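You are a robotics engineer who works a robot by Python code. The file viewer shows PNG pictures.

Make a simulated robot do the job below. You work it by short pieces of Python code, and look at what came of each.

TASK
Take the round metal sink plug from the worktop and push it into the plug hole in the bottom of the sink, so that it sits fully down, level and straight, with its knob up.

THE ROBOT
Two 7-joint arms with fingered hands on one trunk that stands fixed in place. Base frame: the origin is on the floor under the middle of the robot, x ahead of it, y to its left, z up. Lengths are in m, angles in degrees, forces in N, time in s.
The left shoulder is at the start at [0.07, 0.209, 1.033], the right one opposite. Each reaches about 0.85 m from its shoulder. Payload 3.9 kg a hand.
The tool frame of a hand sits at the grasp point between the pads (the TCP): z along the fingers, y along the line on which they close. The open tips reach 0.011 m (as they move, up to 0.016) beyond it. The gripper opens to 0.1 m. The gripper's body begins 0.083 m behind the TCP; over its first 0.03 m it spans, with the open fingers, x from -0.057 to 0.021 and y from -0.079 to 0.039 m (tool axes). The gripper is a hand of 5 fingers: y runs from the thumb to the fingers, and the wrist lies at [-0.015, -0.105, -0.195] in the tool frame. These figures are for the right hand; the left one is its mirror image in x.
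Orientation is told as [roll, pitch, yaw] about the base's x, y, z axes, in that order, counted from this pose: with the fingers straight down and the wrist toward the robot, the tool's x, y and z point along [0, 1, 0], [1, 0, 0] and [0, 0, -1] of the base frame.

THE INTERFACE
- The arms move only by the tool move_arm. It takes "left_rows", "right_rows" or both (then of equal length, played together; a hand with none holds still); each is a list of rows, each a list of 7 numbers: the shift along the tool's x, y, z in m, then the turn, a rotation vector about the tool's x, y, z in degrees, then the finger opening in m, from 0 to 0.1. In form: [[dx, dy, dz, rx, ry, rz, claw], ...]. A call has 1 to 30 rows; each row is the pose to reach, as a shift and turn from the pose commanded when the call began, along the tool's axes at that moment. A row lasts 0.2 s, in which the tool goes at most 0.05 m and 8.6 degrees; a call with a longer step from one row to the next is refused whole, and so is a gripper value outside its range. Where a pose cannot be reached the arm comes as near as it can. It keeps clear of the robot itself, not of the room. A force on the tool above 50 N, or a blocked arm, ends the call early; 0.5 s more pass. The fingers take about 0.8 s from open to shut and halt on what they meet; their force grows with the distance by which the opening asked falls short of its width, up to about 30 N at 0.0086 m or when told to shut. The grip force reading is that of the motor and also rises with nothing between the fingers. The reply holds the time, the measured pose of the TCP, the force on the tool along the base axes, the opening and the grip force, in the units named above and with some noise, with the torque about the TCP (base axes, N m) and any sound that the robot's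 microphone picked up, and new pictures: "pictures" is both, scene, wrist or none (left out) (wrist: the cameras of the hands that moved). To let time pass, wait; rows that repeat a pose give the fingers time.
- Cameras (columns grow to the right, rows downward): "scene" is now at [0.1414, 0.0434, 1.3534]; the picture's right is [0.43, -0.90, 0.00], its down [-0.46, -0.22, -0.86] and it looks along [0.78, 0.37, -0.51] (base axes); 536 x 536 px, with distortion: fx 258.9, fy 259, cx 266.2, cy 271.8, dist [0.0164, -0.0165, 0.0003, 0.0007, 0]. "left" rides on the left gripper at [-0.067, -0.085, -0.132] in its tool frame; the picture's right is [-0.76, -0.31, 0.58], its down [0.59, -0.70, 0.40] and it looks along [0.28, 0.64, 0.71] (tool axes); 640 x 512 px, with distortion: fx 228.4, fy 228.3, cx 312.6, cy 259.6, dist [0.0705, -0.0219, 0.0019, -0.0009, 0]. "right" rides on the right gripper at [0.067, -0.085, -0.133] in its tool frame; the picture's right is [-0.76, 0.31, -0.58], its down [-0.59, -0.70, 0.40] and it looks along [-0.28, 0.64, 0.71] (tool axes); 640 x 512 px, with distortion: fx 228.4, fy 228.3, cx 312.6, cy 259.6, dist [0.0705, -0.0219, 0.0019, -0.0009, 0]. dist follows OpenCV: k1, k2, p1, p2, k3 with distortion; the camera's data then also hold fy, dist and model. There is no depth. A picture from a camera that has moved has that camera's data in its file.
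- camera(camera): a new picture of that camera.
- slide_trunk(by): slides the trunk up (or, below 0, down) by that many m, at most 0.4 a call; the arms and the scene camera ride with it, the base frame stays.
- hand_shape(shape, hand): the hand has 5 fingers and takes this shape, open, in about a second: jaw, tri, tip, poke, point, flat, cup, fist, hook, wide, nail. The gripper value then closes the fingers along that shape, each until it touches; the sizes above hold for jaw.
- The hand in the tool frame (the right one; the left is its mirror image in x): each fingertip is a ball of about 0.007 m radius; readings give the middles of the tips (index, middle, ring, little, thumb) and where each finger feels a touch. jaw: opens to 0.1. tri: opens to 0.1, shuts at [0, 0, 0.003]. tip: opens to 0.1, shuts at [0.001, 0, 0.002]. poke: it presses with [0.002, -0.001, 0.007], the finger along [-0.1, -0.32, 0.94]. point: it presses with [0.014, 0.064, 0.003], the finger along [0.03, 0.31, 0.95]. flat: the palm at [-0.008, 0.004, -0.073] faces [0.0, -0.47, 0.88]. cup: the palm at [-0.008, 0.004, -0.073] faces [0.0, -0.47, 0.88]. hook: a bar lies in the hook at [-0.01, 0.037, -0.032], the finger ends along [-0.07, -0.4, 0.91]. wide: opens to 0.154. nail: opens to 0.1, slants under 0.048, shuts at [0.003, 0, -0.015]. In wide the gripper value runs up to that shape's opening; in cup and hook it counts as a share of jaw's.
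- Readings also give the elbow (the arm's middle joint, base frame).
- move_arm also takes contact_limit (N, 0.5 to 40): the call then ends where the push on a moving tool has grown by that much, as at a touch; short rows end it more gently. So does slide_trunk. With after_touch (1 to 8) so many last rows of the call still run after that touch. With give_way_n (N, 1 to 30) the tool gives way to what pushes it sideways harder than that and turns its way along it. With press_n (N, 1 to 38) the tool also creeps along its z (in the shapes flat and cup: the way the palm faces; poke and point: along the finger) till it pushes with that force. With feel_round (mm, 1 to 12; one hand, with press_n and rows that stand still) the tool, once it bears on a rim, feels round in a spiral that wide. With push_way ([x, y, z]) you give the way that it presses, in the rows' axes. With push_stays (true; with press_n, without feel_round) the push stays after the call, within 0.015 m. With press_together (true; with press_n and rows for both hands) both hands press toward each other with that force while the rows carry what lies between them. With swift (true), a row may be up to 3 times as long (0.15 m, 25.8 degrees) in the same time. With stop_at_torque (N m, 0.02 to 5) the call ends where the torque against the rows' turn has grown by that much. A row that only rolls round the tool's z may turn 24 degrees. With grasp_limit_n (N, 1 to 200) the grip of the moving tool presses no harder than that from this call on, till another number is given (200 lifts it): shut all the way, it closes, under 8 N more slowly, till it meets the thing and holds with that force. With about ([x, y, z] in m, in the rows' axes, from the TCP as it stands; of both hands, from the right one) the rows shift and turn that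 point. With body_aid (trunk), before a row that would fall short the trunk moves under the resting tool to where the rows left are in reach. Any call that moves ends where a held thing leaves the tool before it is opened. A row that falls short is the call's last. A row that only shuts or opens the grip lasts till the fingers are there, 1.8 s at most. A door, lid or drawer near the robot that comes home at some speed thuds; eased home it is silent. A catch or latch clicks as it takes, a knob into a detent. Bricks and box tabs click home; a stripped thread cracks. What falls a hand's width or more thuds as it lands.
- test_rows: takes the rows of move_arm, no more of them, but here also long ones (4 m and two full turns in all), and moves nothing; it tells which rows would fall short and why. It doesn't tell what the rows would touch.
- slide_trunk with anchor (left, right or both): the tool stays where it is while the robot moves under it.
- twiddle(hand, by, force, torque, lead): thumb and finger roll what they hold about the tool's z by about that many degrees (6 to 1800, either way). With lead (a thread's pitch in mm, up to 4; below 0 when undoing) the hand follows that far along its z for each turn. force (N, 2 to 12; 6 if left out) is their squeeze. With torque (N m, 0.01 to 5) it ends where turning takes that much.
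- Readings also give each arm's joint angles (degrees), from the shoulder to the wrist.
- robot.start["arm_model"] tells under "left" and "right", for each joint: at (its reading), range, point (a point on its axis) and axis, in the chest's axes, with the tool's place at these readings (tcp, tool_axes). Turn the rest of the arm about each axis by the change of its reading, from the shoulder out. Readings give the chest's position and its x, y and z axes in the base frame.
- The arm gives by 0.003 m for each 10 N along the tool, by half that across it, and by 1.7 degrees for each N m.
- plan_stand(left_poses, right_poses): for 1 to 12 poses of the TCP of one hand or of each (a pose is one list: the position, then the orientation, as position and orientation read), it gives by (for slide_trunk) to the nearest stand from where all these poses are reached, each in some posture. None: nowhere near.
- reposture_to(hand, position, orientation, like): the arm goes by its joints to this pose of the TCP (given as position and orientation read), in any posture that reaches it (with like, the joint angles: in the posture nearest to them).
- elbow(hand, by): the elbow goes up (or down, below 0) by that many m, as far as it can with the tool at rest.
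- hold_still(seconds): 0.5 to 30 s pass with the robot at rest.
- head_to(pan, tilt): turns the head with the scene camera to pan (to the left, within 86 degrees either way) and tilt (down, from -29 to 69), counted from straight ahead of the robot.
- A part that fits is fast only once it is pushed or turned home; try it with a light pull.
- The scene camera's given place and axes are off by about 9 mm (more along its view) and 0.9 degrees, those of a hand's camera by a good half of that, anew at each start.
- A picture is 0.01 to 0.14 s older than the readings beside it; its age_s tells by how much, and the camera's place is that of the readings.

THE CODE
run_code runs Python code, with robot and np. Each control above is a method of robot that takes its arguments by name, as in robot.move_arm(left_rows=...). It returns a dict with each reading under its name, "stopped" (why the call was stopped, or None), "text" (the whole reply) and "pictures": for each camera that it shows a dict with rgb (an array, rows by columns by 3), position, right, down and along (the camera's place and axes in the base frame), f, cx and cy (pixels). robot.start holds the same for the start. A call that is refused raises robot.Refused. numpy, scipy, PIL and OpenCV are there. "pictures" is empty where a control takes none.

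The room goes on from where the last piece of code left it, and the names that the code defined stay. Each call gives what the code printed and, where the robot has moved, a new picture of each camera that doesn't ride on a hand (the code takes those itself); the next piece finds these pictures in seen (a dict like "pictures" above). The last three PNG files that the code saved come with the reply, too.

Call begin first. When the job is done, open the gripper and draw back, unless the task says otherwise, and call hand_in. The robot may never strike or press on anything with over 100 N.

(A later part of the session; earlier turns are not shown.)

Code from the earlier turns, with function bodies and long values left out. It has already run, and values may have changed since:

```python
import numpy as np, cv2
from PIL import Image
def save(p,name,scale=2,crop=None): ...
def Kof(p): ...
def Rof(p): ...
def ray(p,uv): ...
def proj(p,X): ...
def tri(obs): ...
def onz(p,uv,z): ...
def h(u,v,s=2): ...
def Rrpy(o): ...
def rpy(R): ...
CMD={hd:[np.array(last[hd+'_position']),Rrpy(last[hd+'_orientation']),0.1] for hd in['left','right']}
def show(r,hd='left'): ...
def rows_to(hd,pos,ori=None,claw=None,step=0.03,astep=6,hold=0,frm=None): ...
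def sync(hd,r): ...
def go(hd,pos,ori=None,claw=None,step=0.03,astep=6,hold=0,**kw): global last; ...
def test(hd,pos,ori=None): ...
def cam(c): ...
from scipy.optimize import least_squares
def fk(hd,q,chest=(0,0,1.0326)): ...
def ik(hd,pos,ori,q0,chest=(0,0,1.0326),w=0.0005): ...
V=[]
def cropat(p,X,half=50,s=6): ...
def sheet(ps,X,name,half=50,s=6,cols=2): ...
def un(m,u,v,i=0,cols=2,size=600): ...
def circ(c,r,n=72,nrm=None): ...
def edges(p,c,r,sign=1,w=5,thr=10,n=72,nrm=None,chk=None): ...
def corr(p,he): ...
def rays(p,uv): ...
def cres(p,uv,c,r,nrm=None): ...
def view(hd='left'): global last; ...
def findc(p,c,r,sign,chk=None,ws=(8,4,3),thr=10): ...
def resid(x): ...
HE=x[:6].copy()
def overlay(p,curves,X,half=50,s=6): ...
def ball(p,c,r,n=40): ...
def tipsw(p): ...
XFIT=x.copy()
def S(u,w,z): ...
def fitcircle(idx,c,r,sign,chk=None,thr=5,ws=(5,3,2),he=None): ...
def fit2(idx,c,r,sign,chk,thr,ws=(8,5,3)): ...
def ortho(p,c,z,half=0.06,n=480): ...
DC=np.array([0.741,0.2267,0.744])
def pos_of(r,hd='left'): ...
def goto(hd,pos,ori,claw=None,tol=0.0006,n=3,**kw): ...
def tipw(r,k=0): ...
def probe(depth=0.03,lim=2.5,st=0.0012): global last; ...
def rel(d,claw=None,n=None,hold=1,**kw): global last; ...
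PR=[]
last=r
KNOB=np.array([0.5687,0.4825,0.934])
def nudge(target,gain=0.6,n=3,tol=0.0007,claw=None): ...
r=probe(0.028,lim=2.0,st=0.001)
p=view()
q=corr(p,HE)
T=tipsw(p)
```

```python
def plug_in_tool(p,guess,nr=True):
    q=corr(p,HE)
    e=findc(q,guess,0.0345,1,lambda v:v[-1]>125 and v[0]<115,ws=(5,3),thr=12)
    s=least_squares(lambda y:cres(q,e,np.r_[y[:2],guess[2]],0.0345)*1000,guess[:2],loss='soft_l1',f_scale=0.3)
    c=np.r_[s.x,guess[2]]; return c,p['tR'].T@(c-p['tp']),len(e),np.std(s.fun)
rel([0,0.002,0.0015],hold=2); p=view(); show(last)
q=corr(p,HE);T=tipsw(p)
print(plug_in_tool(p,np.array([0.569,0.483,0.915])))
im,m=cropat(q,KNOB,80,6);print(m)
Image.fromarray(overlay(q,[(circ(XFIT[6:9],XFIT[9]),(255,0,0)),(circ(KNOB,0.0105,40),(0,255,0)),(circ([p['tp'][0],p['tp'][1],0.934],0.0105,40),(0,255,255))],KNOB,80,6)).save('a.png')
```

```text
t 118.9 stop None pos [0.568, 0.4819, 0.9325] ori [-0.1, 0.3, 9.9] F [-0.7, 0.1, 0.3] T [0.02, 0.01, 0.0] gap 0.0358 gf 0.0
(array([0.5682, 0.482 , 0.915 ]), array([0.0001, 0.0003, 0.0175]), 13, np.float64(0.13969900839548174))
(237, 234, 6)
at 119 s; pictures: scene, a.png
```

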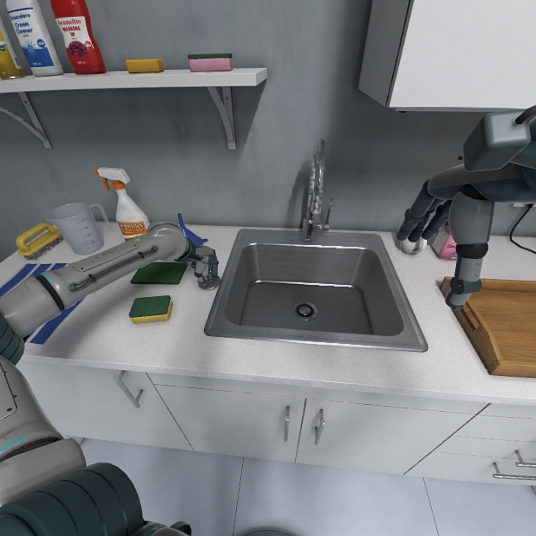

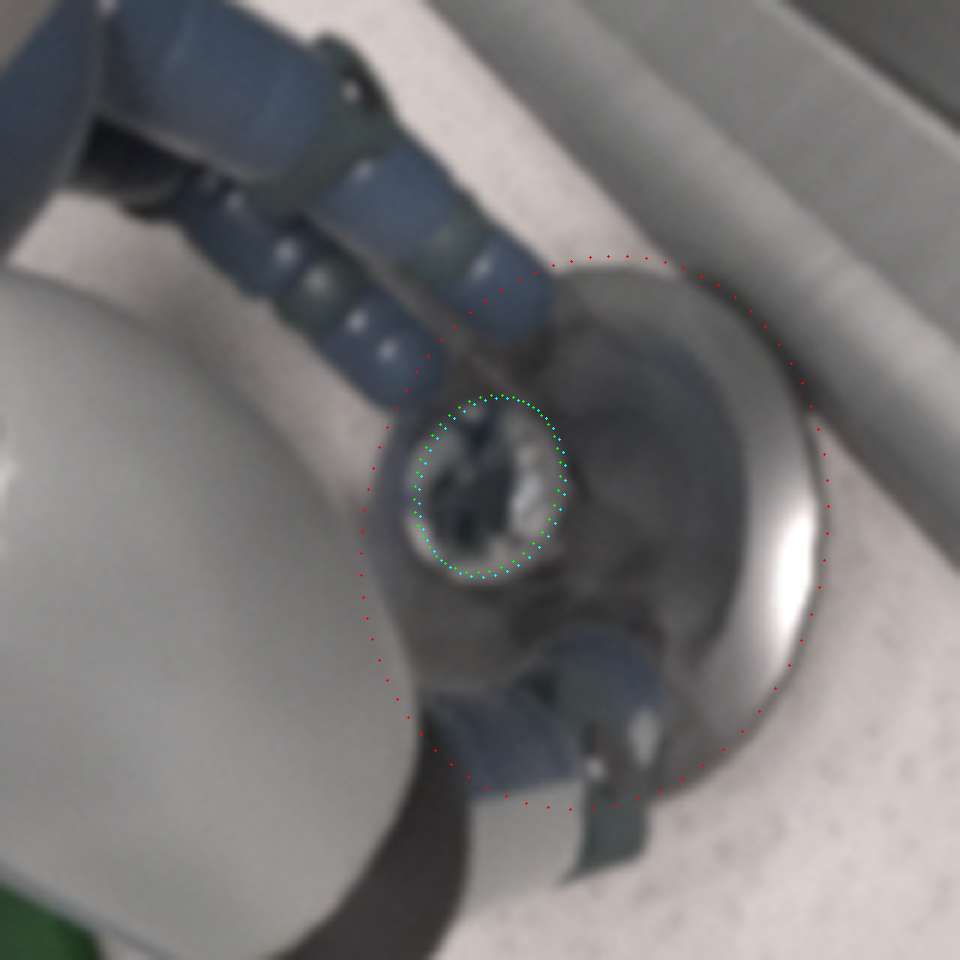

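```python
rows=[[0,0,0,0,0,0,c] for c in [0.03,0.025,0.02,0.015,0.01,0.005,0,0,0,0]]
r=robot.move_arm(left_rows=rows,grasp_limit_n=12); last=r; CMD['left'][2]=0.0; print(r['text'])
p=view();q=corr(p,HE);T=tipsw(p)
Image.fromarray(overlay(q,[(circ(XFIT[6:9],XFIT[9]),(255,0,0)),(circ(KNOB,0.0105,40),(0,255,0))],KNOB,80,6)).save('a.png')
```

```text
t: 121.5
left_position: [0.568, 0.482, 0.9323]
left_orientation: [-0.1, 0.4, 9.9]
left_wrist_force: [0.7, 0.2, 0.7]
left_mean force: [0.04, -0.1, 0.0]
left_torque: [0.03, 0.0, -0.01]
left_finger_gap: 0.0168
left_finger_force: 12.2
left_shape: tri
left_fingertips: [[-0.0077, 0.0131, 0.0031], [0.0099, 0.0152, 0.0023], [0.0234, -0.02, -0.0539], [0.0324, -0.0168, -0.0629], [0.0001, -0.0128, 0.0018]]
left_touch: [[-0.006, 0.0097, 0.0022], [0.0065, 0.0106, 0.0014], -, -, [0.0003, -0.0083, 0.0018]]
left_joint angles: [129.6, 83.0, 46.0, 92.2, -83.1, -58.9, 38.1]
left_elbow: [0.1293, 0.4912, 1.1533]
right_position: [0.4344, -0.001, 1.2556]
right_orientation: [0.0, -0.1, 28.4]
right_wrist_force: [-0.7, -0.3, -0.9]
right_mean force: [0.15, 0.03, -0.05]
right_torque: [-0.01, 0.01, 0.0]
right_finger_gap: 0.1001
right_finger_force: 0.0
right_shape: jaw
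right_fingertips: [[0.0059, 0.0554, 0.0001], [-0.0111, 0.0562, 0.0034], [-0.0281, 0.0571, -0.0002], [-0.0434, 0.053, -0.0216], [0.0002, -0.0576, 0.0035]]
right_joint angles: [169.6, 27.6, 53.9, 101.0, -20.6, -72.6, 47.7]
right_elbow: [0.136, -0.3218, 1.3913]
left joints allow a turn about the tool's z of: [90.0, -130.0]
trunk travel left (down, up): [-0.775, 0.065]
chest position: [-0.0002, 0.0008, 1.1341]
chest axes: [[1.0, 0.0, 0.0], [0.0, 1.0, 0.0], [0.0, 0.0, 1.0]]
head pan, tilt: [28.0, 39.9]
at 122 s; pictures: scene, a.png
```

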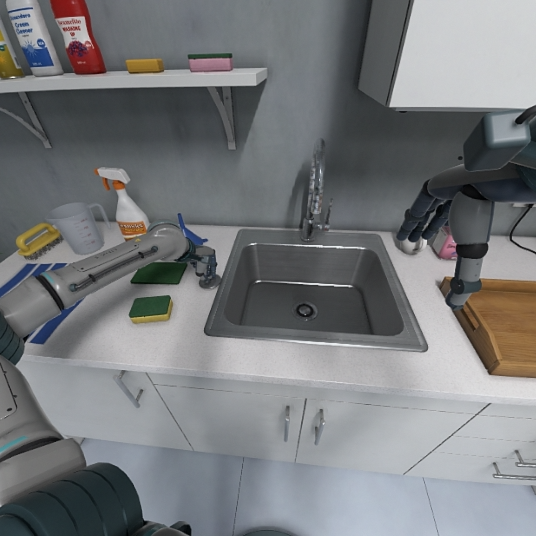

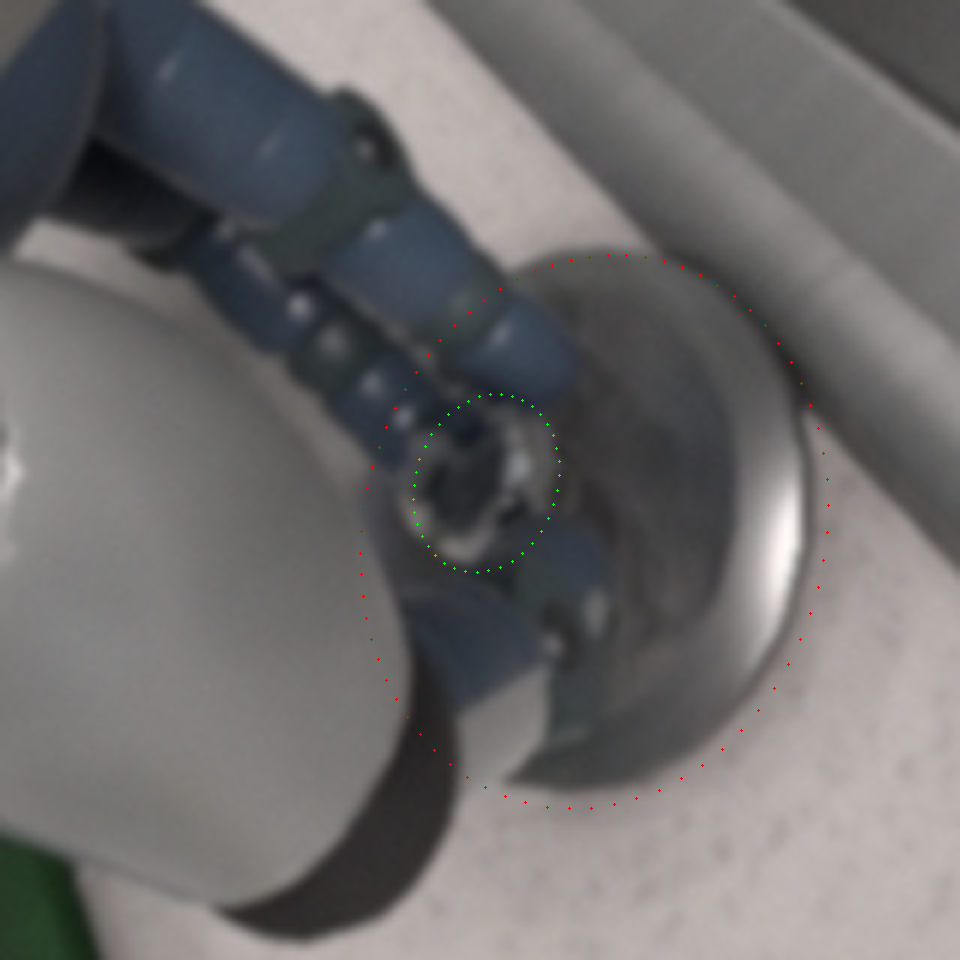

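```python
sync('left',last)
rel([0,0,0.02],n=5); show(last); print(last.get('left_touch'))
rel([0,0,0.06],n=6); p=view(); show(last); print(last.get('left_touch'))
q=corr(p,HE); c0=p['tp']+p['tR']@np.array([0,0.002,0.0172])
Image.fromarray(overlay(q,[(circ(c0,0.0345),(255,0,0))],c0,80,6)).save('a.png')
pr=cam('right'); ps=cam('scene')
Image.fromarray(np.hstack([cropat(pr,c0,40,8)[0],cropat(ps,c0,32,10)[0]])).save('b.png'); print(proj(pr,c0))
```

```text
t 123.3 stop None pos [0.567, 0.4825, 0.9519] ori [-0.1, 0.3, 9.9] F [-0.1, 0.2, 0.4] T [0.02, -0.02, 0.0] gap 0.0168 gf 12.0
[[-0.0059, 0.0104, 0.0024], [0.0069, 0.0104, 0.0029], None, None, [0.0002, -0.0079, 0.0024]]
t 125.5 stop None pos [0.569, 0.4823, 1.0107] ori [-0.1, 0.3, 9.9] F [-0.4, -0.3, -0.9] T [-0.02, -0.01, -0.02] gap 0.0168 gf 12.0
[[-0.0065, 0.0095, 0.0021], [0.007, 0.0108, 0.0021], None, None, [-0.0002, -0.0069, 0.0023]]
[[155.0305  99.1284]]
at 125 s; pictures: scene, a.png, b.png
```

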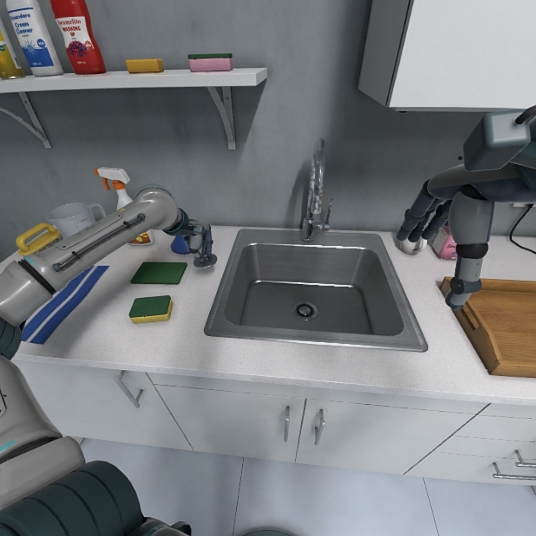

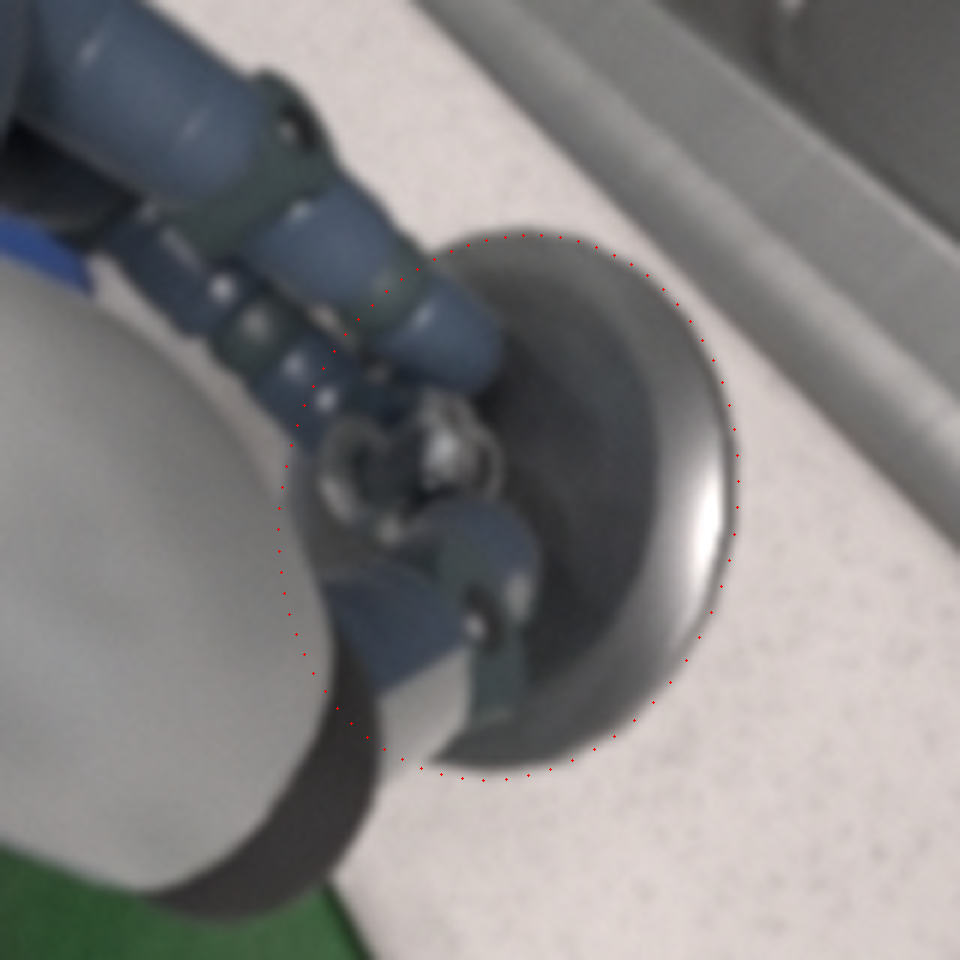

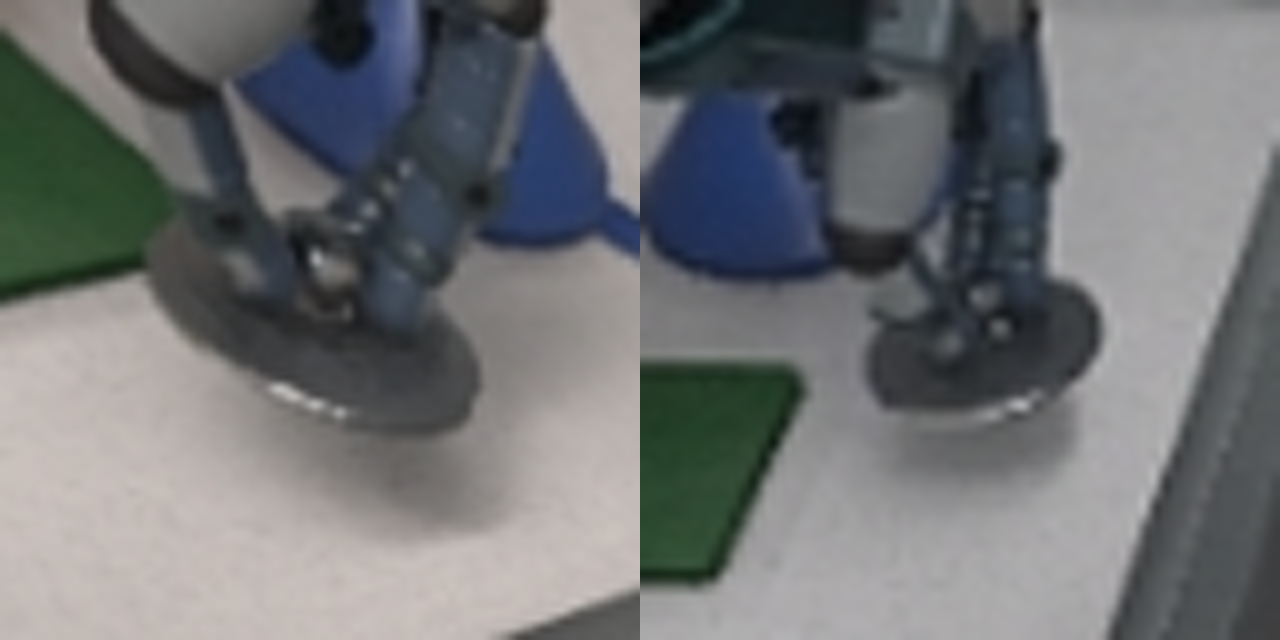

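```python
sync('right',last); sync('left',last)
camR=np.array([0.067,-0.085,-0.133]); alongR=np.array([-0.28,0.64,0.71])
tgt=np.array([0.50,0.35,1.12])
for pos,ori in [([0.47,0.08,1.10],[0,-30,70]),([0.47,0.08,1.10],[20,-20,60]),([0.48,0.10,1.10],[25,-25,55]),([0.46,0.10,1.08],[15,-35,60])]:
    R=Rrpy(ori);c=pos+R@camR;d=tgt-c
    print(pos,ori,'cam',c.round(3),'dist',np.linalg.norm(d).round(3),'off',np.degrees(np.arccos((R@alongR)@d/np.linalg.norm(d))).round(0),'in tool',(R.T@d/np.linalg.norm(d)).round(2)); test('right',pos,ori)
test('left',[0.50,0.37,1.14],[-20,0,10])
```

```text
[0.47, 0.08, 1.1] [0, -30, 70] cam [ 0.359 -0.029  1.173] dist 0.408 off 20.0 in tool [-0.01  0.79  0.61]
every row is in reach
right fingertips at the last pose, as now bent (base frame): [[0.478, 0.127, 1.127], [0.495, 0.125, 1.124], [0.511, 0.118, 1.128], [0.52, 0.099, 1.144], [0.451, 0.035, 1.068]]
[0.47, 0.08, 1.1] [20, -20, 60] cam [ 0.39  -0.024  1.21 ] dist 0.4 off 22.0 in tool [0.03 0.81 0.58]
every row is in reach
right fingertips at the last pose, as now bent (base frame): [[0.488, 0.128, 1.12], [0.503, 0.125, 1.112], [0.519, 0.117, 1.11], [0.533, 0.099, 1.122], [0.44, 0.035, 1.077]]
[0.48, 0.1, 1.1] [25, -25, 55] cam [ 0.396 -0.012  1.199] dist 0.385 off 21.0 in tool [0.04 0.75 0.66]
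every row is in reach
right fingertips at the last pose, as now bent (base frame): [[0.501, 0.144, 1.125], [0.516, 0.141, 1.116], [0.531, 0.133, 1.112], [0.544, 0.112, 1.122], [0.447, 0.059, 1.072]]
[0.46, 0.1, 1.08] [15, -35, 60] cam [ 0.357 -0.018  1.151] dist 0.396 off 18.0 in tool [-0.02  0.76  0.65]
every row is in reach
right fingertips at the last pose, as now bent (base frame): [[0.474, 0.142, 1.112], [0.491, 0.14, 1.106], [0.506, 0.131, 1.106], [0.517, 0.11, 1.117], [0.434, 0.061, 1.044]]
every row is in reach
left fingertips at the last pose, as now bent (base frame): [[0.514, 0.364, 1.141], [0.512, 0.381, 1.135], [0.473, 0.406, 1.185], [0.473, 0.417, 1.189], [0.486, 0.367, 1.139]]
at 125 s; pictures: scene
```

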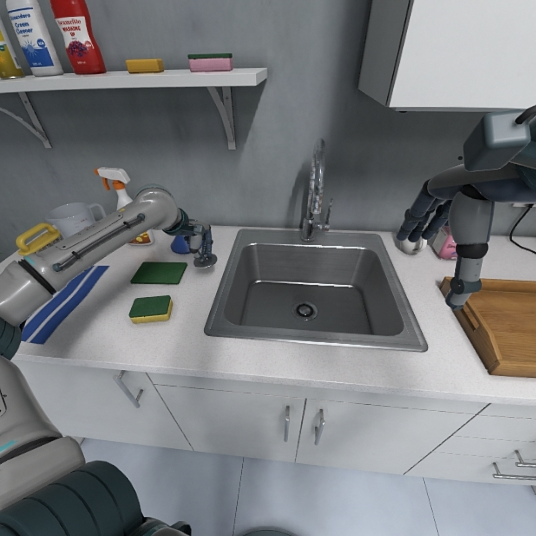

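```python
RHOME=(pos_of(last,'right').copy(),[0,0,28.4])
go('left',[0.53,0.35,1.10],[-8,0,10],step=0.015,astep=3)
go('right',[0.47,0.14,1.07],[15,-35,58],step=0.02,astep=4)
pr=view('right'); pl=view(); c0=pl['tp']+pl['tR']@np.array([0,0.002,0.0172])
save(pr,'a.png',2); Image.fromarray(cropat(pr,c0,45,10)[0]).save('b.png'); print(proj(pr,c0),pr['position'],c0)
```

```text
t 128.2 stop None pos [0.53, 0.352, 1.1011] ori [-8.2, -0.2, 10.1] F [-0.1, 0.7, -0.3] T [-0.01, -0.01, 0.03] gap 0.0164 gf 11.8
t 131.3 stop None pos [0.4678, 0.1416, 1.069] ori [15.2, -34.7, 58.2] F [0.7, 0.6, -0.6] T [0.01, 0.0, 0.02] gap 0.1001 gf 0.1
[[291.8274 218.5958]] [0.3625 0.0259 1.1395] [0.5317 0.3502 1.0847]
at 132 s; pictures: scene, a.png, b.png
```

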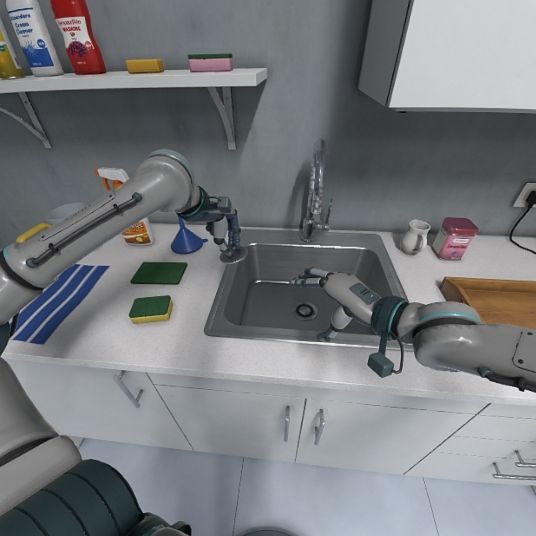

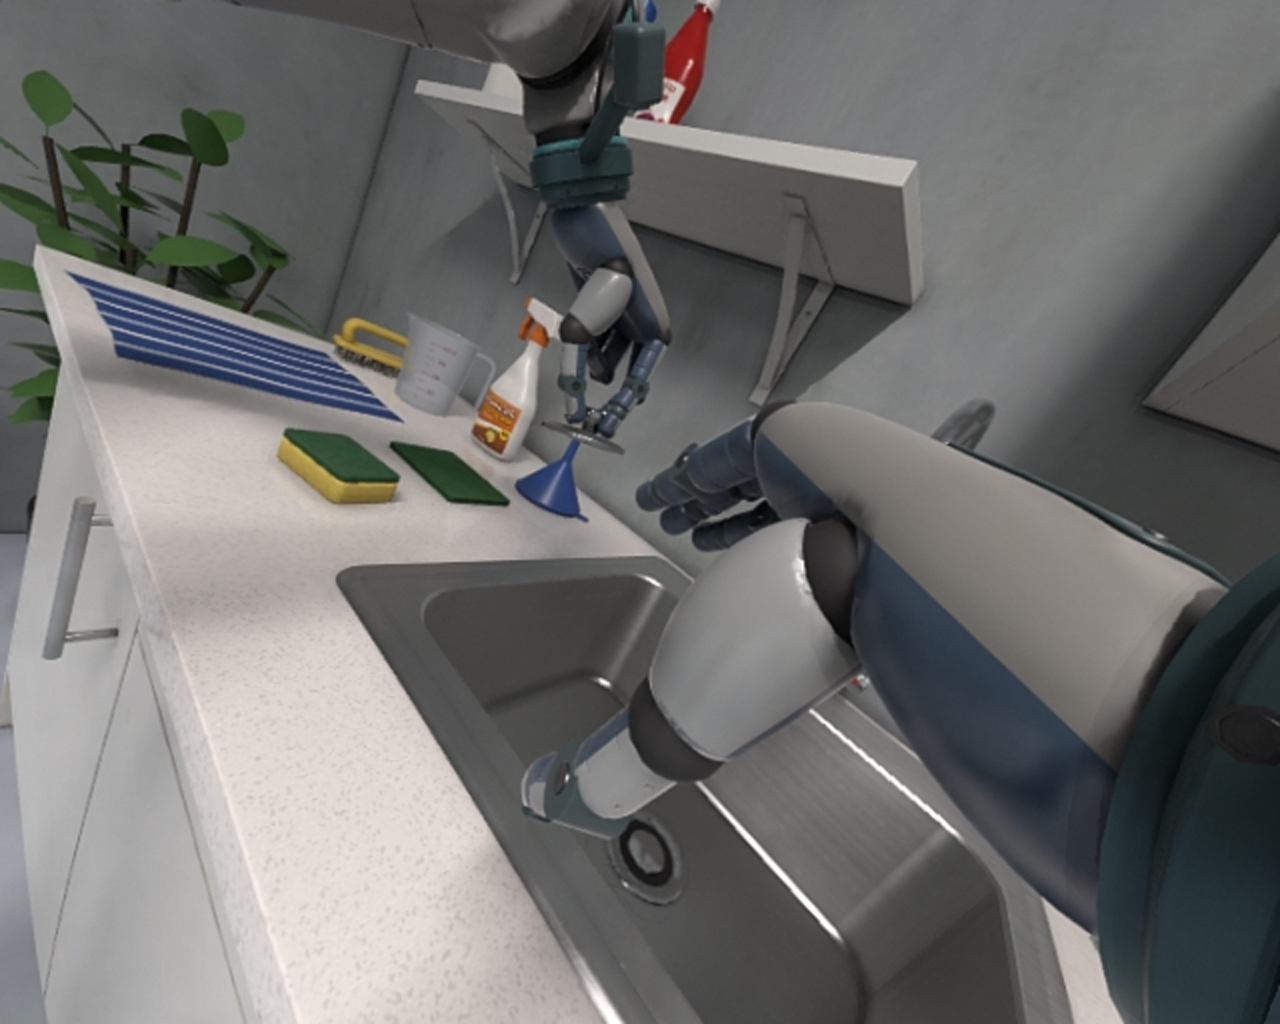

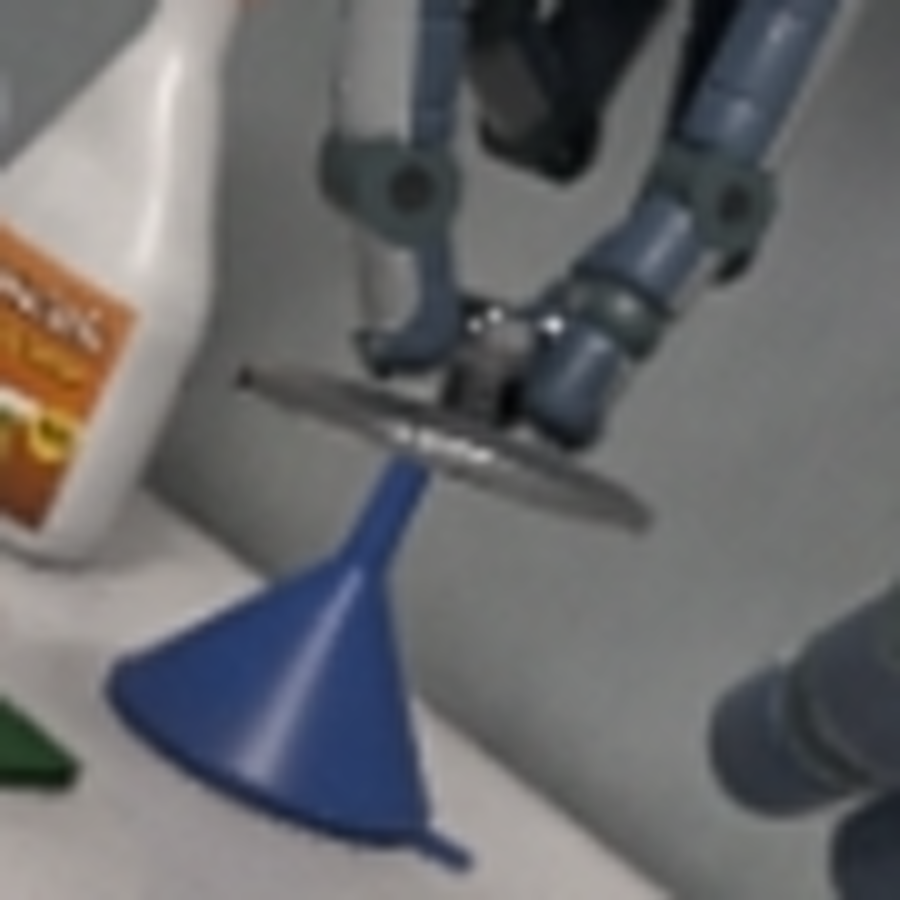

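```python
go('left',[0.55,0.34,1.12],[-28,0,10],step=0.015,astep=3,hold=1)
pr=view('right'); pl=view(); c0=pl['tp']+pl['tR']@np.array([0,0.002,0.0172])
Image.fromarray(cropat(pr,c0,45,10)[0]).save('b.png')
go('left',[0.55,0.34,1.10],[0,0,10],step=0.015,astep=3)
go('right',[0.43,-0.03,1.22],[0,0,28],step=0.02,astep=4)
```

```text
t 134.1 stop None pos [0.5496, 0.3415, 1.12] ori [-27.8, -0.4, 9.9] F [0.6, -1.8, -0.6] T [0.01, -0.02, 0.03] gap 0.017 gf 11.6
t 137.5 stop None pos [0.5496, 0.3386, 1.1015] ori [0.1, -0.1, 9.9] F [0.2, -0.9, -0.2] T [0.04, 0.0, 0.01] gap 0.0166 gf 11.9
t 140.5 stop None pos [0.4263, -0.0265, 1.2198] ori [0.2, 0.0, 28.3] F [-0.1, 0.5, 0.5] T [0.0, 0.0, 0.01] gap 0.1001 gf 0.1
at 140 s; pictures: scene, b.png
```

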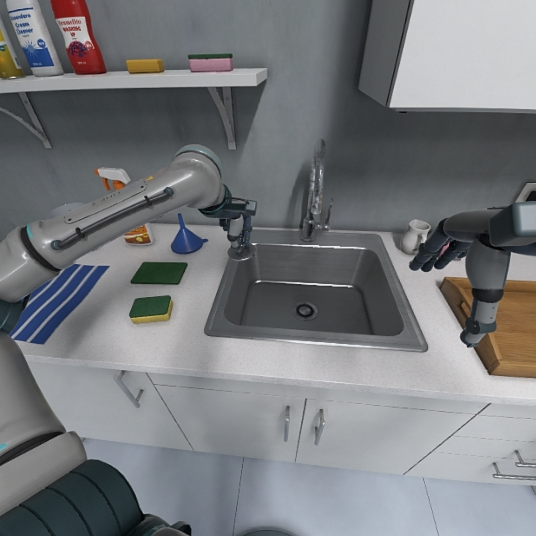

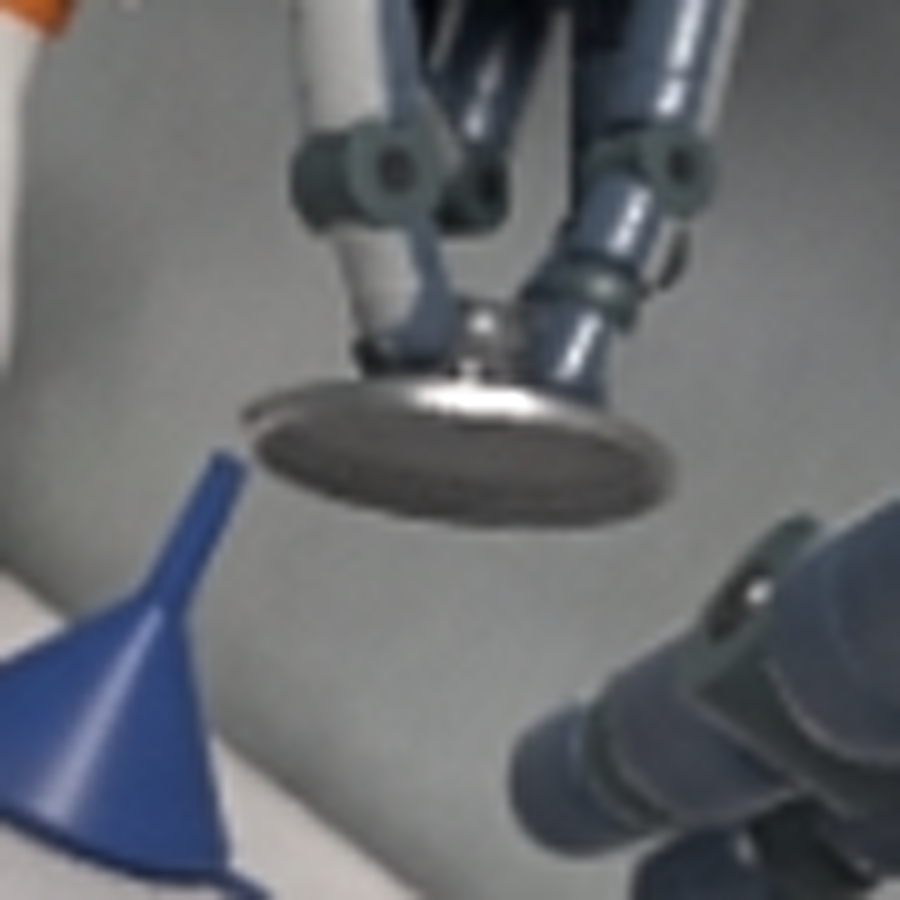

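```python
sync('left',last)
go('left',S(-0.08,0.12,1.02),[0,0,10],step=0.015)
go('left',S(-0.06,0.09,0.88),[0,0,10],step=0.015)
go('left',DC+[-0.005,0.04,0.06],[0,0,10],step=0.012,hold=1)
p=view(); q=corr(p,HE); c0=p['tp']+p['tR']@np.array([0,0.002,0.0172]); print(last.get('left_touch'))
im=overlay(q,[(circ(c0,0.0345),(255,0,0)),(circ(DC,0.0305),(0,255,0)),(circ(DC,0.045),(0,255,255))],(c0+DC)/2,80,6)
Image.fromarray(np.clip(im*1.5,0,255).astype(np.uint8)).save('a.png')
```

```text
t 142.6 stop None pos [0.6226, 0.3091, 1.02] ori [0.1, -0.1, 9.9] F [0.5, 0.3, 0.1] T [-0.01, -0.02, 0.02] gap 0.0153 gf 12.0
t 145.0 stop None pos [0.6551, 0.2899, 0.8779] ori [0.1, -0.1, 9.9] F [-0.5, 0.4, -1.0] T [0.03, 0.01, 0.0] gap 0.0157 gf 12.3
t 147.4 stop None pos [0.7389, 0.2662, 0.8037] ori [0.1, 0.0, 9.9] F [-0.4, -0.3, 0.2] T [0.0, 0.02, 0.0] gap 0.0157 gf 12.0
[[-0.0059, 0.0102, 0.0014], [0.0063, 0.0115, 0.001], None, None, [-0.001, -0.0075, 0.0014]]
at 148 s; pictures: scene, a.png
```

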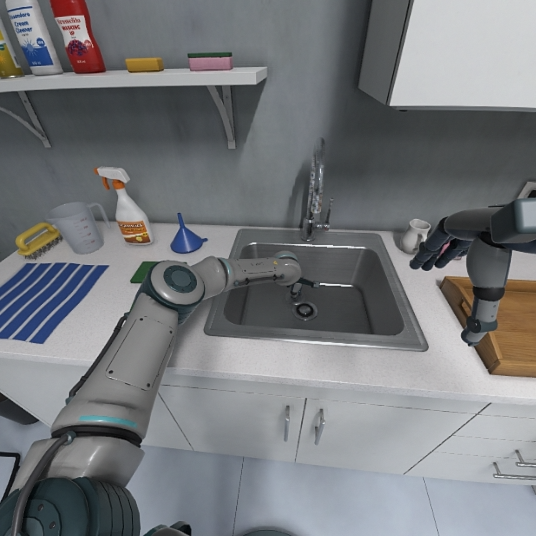

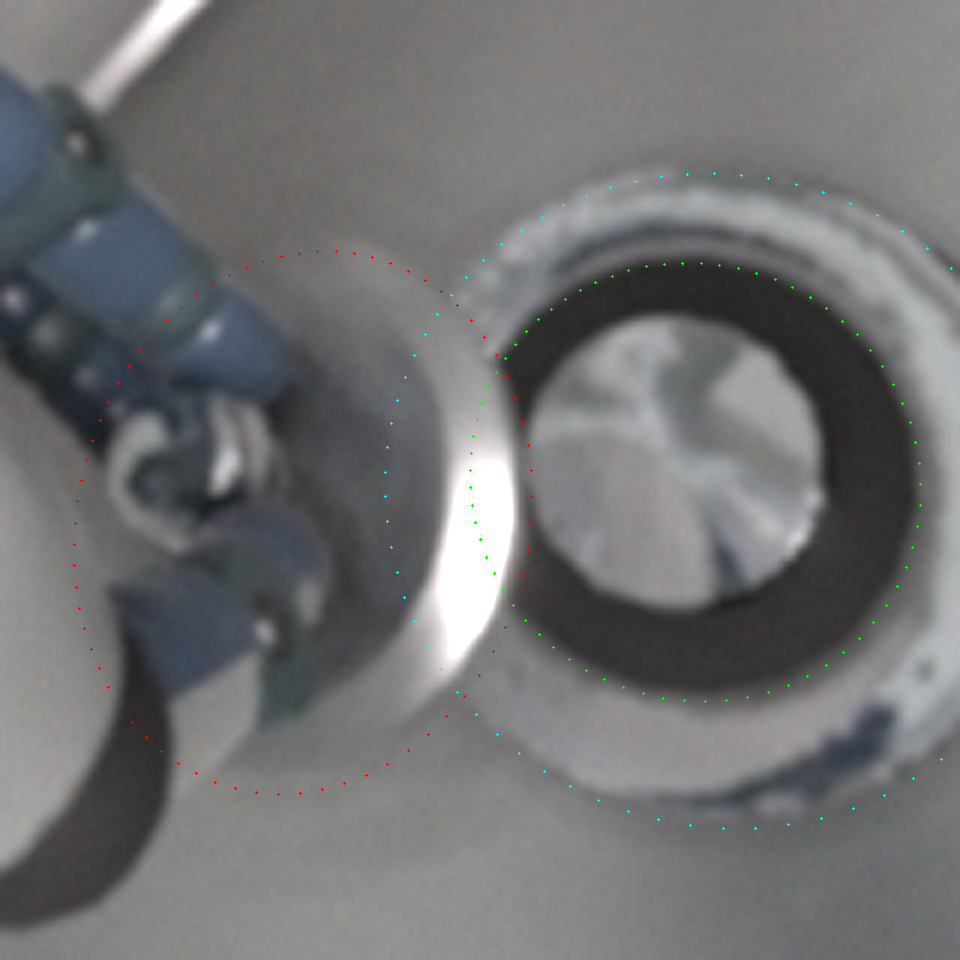

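```python
LV=[i for i,p in enumerate(V) if p['hand']=='left'][-4:]
ims=[]
def tcirc(p,c,r=0.0345,nr=(0,0)): return circ(np.zeros(3),r,72,nr)@p['tR'].T+p['tp']+p['tR']@np.array(c)
for i in LV:
    p=V[i];q=corr(p,HE);c0=p['tp']+p['tR']@np.array([0,0.002,0.0172])
    im=overlay(q,[(tcirc(p,[0,0.002,0.0172]),(255,0,0))],c0,55,6); ims.append(np.clip(im*(1.6 if i==LV[-1] else 1.1),0,255).astype(np.uint8)); print(i,p['tips'][[0,1,4]].tolist())
Image.fromarray(np.vstack([np.hstack(ims[:2]),np.hstack(ims[2:])])).save('a.png')
```

```text
23 [[-0.0077, 0.0131, 0.0031], [0.0099, 0.0152, 0.0023], [0.0001, -0.0128, 0.0018]]
25 [[-0.0081, 0.0132, 0.0031], [0.0097, 0.0143, 0.0028], [0.0001, -0.0128, 0.0018]]
27 [[-0.0081, 0.0132, 0.0031], [0.0097, 0.0143, 0.0028], [0.0001, -0.0128, 0.0018]]
28 [[-0.0084, 0.0138, 0.0033], [0.0087, 0.0147, 0.0032], [-0.0016, -0.0131, 0.0016]]
at 148 s; pictures: a.png
```

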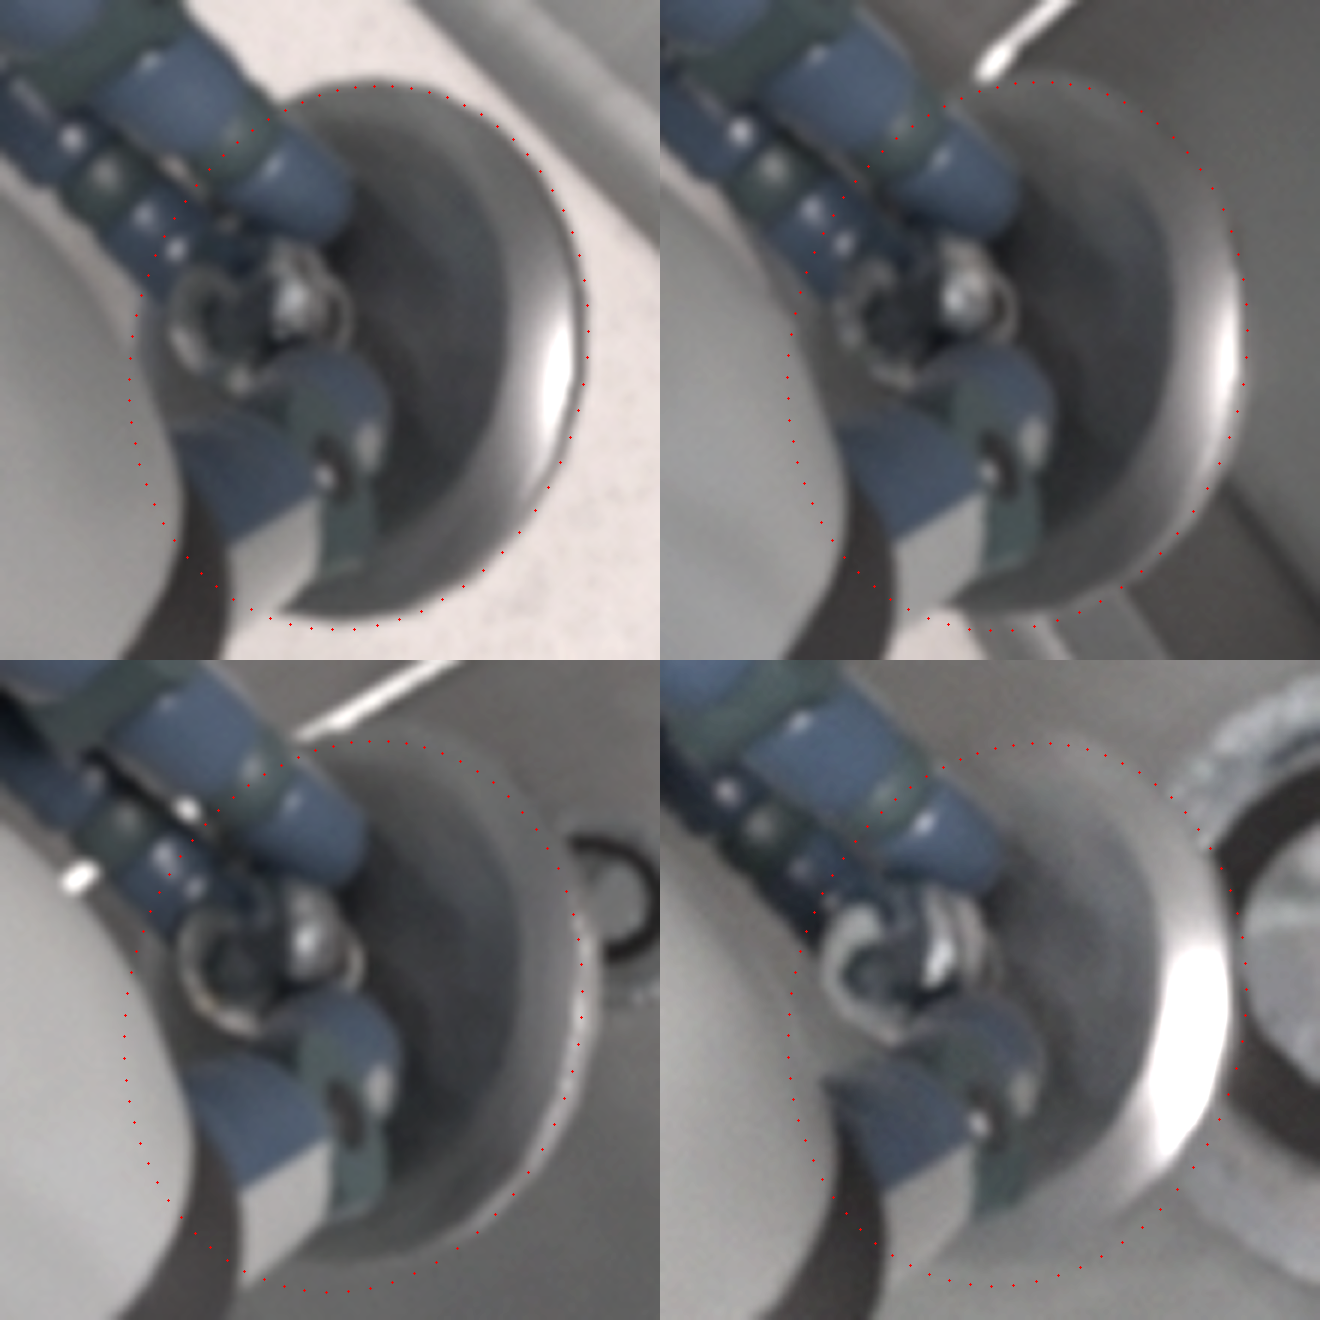

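```python
sync('left',last)
nudge([DC[0]-0.01,DC[1]+0.083,0.778],tol=0.002)
r=probe(0.026,lim=2.5,st=0.001); show(r)
def press(N,n=8,**kw):
    global last
    c=CMD['left'][2]
    r=robot.move_arm(left_rows=[[0,0,0,0,0,0,c]]*n,press_n=N,**kw); last=r; sync('left',r); show(r); print('  mean',r.get('left_mean force'),'touch',r.get('left_touch'),'sound',[ (k,r[k]) for k in r if 'sound' in k]); return r
r=press(4); print(r['text'][-600:])
p=view(); show(last); q=corr(p,HE); c0=p['tp']+p['tR']@np.array([0,0.002,0.0172])
im=overlay(q,[(circ(c0,0.0345),(255,0,0)),(circ(DC,0.0305),(0,255,0)),(circ(DC,0.045),(0,255,255))],c0,70,6)
Image.fromarray(np.clip(im*1.5,0,255).astype(np.uint8)).save('a.png')
```

```text
t 149.4 stop None pos [0.7303, 0.311, 0.7769] ori [0.0, -0.1, 9.9] F [0.0, -0.8, 0.0] T [0.04, 0.0, 0.0] gap 0.0157 gf 12.1
PROBE tip [0.7457 0.3056 0.757 ] bottom 0.75 stopped in row 22 (left hand): the force on the tool changed by as much as was asked; the commanded pose now lies on the row's line, as far along as the tool got [0.6, 1.2, 1.7]
t 154.3 stop stopped in row 22 (left hand): the force on the tool changed by as much as was asked; the commanded pose now lies on the row's line, as far along as the tool got pos [0.7307, 0.3115, 0.7603] ori [0.0, -0.1, 9.9] F [0.6, 1.2, 1.7] T [-0.02, 0.05, -0.03] gap 0.0165 gf 13.0
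t 156.0 stop None pos [0.7305, 0.3109, 0.7602] ori [0.0, -0.2, 9.8] F [0.3, 0.2, 3.9] T [0.03, 0.0, -0.08] gap 0.0166 gf 12.1
  mean [0.36, 0.34, 2.58] touch [[-0.0058, 0.0101, 0.0004], [0.0081, 0.012, 0.0019], None, None, [-0.0011, -0.0085, 0.0017]] sound []
: [0.01, -0.02, 0.01]
right_finger_gap: 0.1001
right_finger_force: 0.0
right_shape: jaw
right_fingertips: [[0.0059, 0.0554, 0.0001], [-0.0111, 0.0562, 0.0034], [-0.0281, 0.0571, -0.0002], [-0.0426, 0.054, -0.0214], [0.0002, -0.0576, 0.0035]]
right_joint angles: [155.7, 41.3, 68.1, 110.4, -36.6, -80.2, 60.5]
right_elbow: [0.1786, -0.3778, 1.3429]
left joints allow a turn about the tool's z of: [0.0, -50.0]
trunk travel left (down, up): [-0.775, 0.065]
chest position: [0.0, -0.0012, 1.1331]
chest axes: [[1.0, 0.0, 0.0005], [0.0, 1.0, 0.0002], [-0.0005, -0.0002, 1.0]]
head pan, tilt: [28.0, 39.9]
t 156.5 stop None pos [0.7305, 0.3109, 0.7602] ori [0.0, -0.2, 9.8] F [0.7, 0.4, 4.0] T [0.03, 0.02, -0.02] gap 0.0166 gf 11.5
at 157 s; pictures: scene, a.png
```

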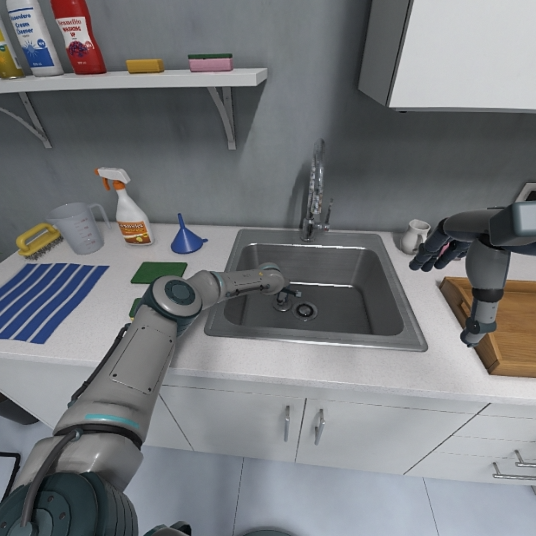

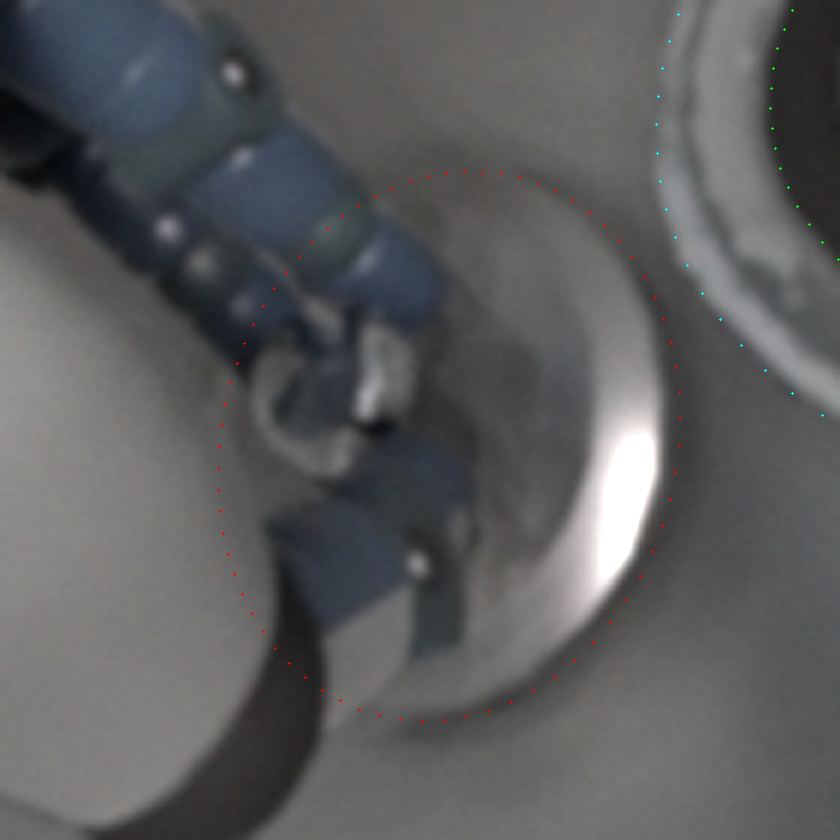

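```python
FLOORV=V[-1]
rel([0,0,0.012],n=3)
TG=DC[:2]-0.002*np.array([np.cos(np.radians(10)),np.sin(np.radians(10))])
nudge([TG[0],TG[1],0.771],tol=0.001)
nudge([TG[0],TG[1],0.7665],tol=0.0006,gain=0.7,n=4)
def look(name='a.png',zp=None,gain=1.5):
    p=view(); show(last); q=corr(p,HE); c0=p['tp']+p['tR']@np.array([0,0.002,0.0172])
    im=overlay(q,[(circ(c0,0.0345),(255,0,0)),(circ(DC,0.045),(0,255,255))],DC,66,5)
    o=ortho(q,DC,0.744,0.055,660).copy()
    o=np.clip(o*gain,0,255).astype(np.uint8)
    for rr in (0.0345,0.045):
        for a in np.linspace(0,2*np.pi,90): cv2.circle(o,(int(round(329.5+rr/0.055*329.5*np.cos(a))),int(round(329.5+rr/0.055*329.5*np.sin(a)))),1,(0,255,0),-1)
    Image.fromarray(np.hstack([np.clip(im*gain,0,255).astype(np.uint8),o])).save(name); return p
p=look()
```

```text
t 161.2 stop None pos [0.7397, 0.2266, 0.7727] ori [0.1, -0.2, 9.9] F [0.5, -0.3, -1.0] T [0.03, 0.0, 0.0] gap 0.0169 gf 12.2
t 164.0 stop None pos [0.737, 0.2261, 0.7664] ori [0.1, -0.2, 9.9] F [0.5, 0.2, -0.3] T [0.0, 0.01, -0.01] gap 0.0169 gf 12.1
t 164.5 stop None pos [0.7369, 0.2261, 0.7662] ori [0.1, -0.1, 9.9] F [0.3, 0.5, -1.2] T [0.0, 0.0, -0.03] gap 0.0169 gf 12.4
at 165 s; pictures: scene, a.png
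```

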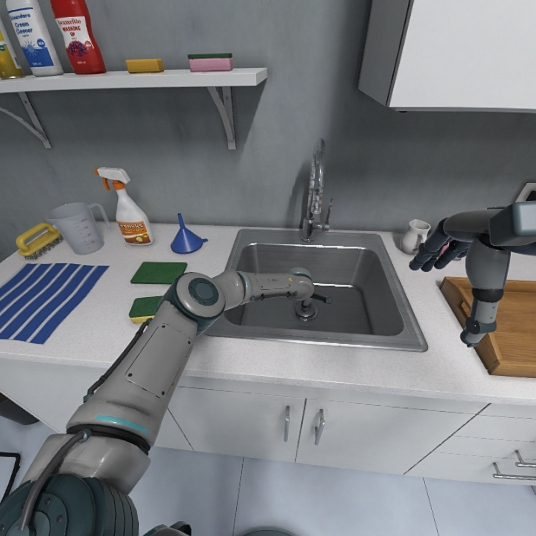

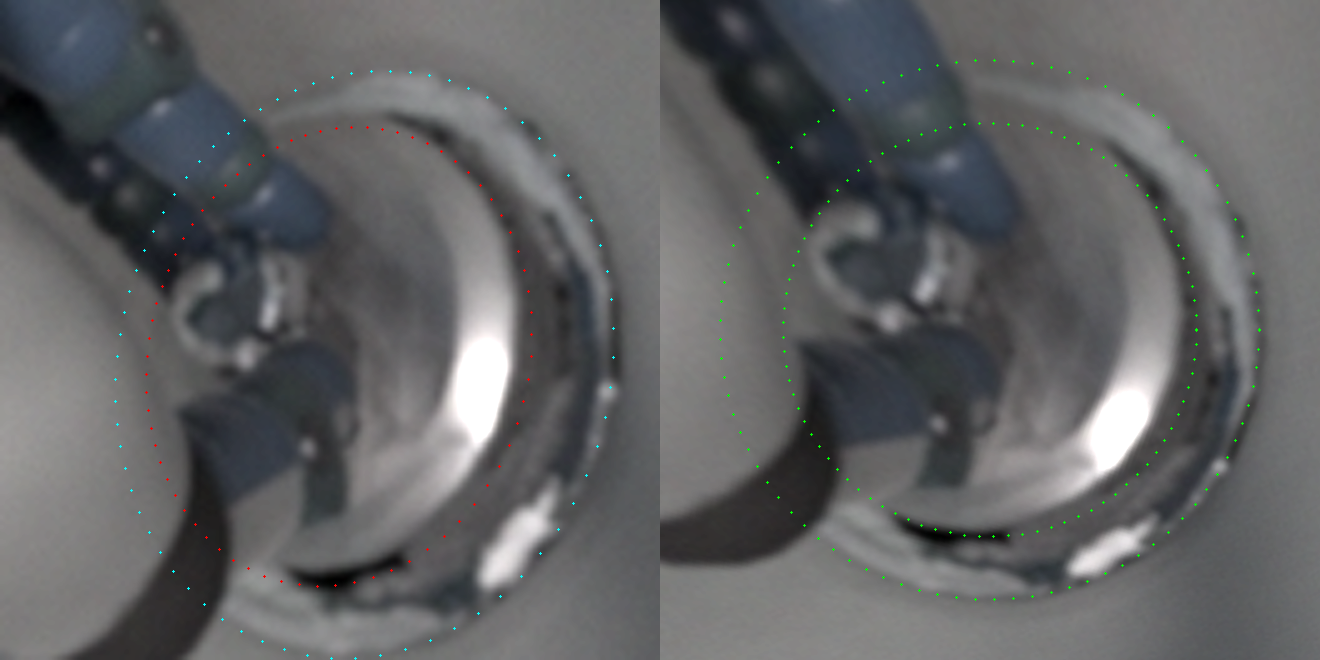

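```python
p23=V[23]; print(plug_in_tool(p23,p23['tp']+p23['tR']@np.array([0,0.002,0.0172])))
sync('left',last)
R=CMD['left'][1]; rows=[]
for i in range(1,21):
    d=R.T@np.array([0.0008*min(1,i/3),0,-0.0007*i]); rows.append([*map(float,d),0,0,0,0.0])
r=robot.move_arm(left_rows=rows,contact_limit=2.5); last=r; sync('left',r); show(r)
r=press(4); p=look()
```

```text
(array([0.5717, 0.4828, 0.9935]), array([0.0001, 0.0029, 0.0172]), 31, np.float64(0.3553129028503651))
t 167.9 stop stopped in row 14 (left hand): the force on the tool changed by as much as was asked; the commanded pose now lies on the row's line, as far along as the tool got pos [0.7379, 0.2253, 0.7594] ori [0.0, -0.1, 9.9] F [0.4, -0.1, 1.5] T [0.0, 0.04, 0.01] gap 0.0168 gf 12.2
t 169.9 stop None pos [0.738, 0.2252, 0.759] ori [0.0, -0.1, 9.9] F [0.3, 0.6, 3.7] T [-0.01, 0.08, 0.02] gap 0.0169 gf 11.6
  mean [-0.02, 0.59, 3.02] touch [[-0.0061, 0.0093, 0.0001], [0.008, 0.0111, 0.001], None, None, [-0.0008, -0.0098, 0.0043]] sound []
t 170.4 stop None pos [0.738, 0.2252, 0.759] ori [0.0, -0.1, 9.9] F [0.0, 0.5, 3.4] T [-0.02, 0.04, 0.0] gap 0.0169 gf 11.9
at 170 s; pictures: scene, a.png
```

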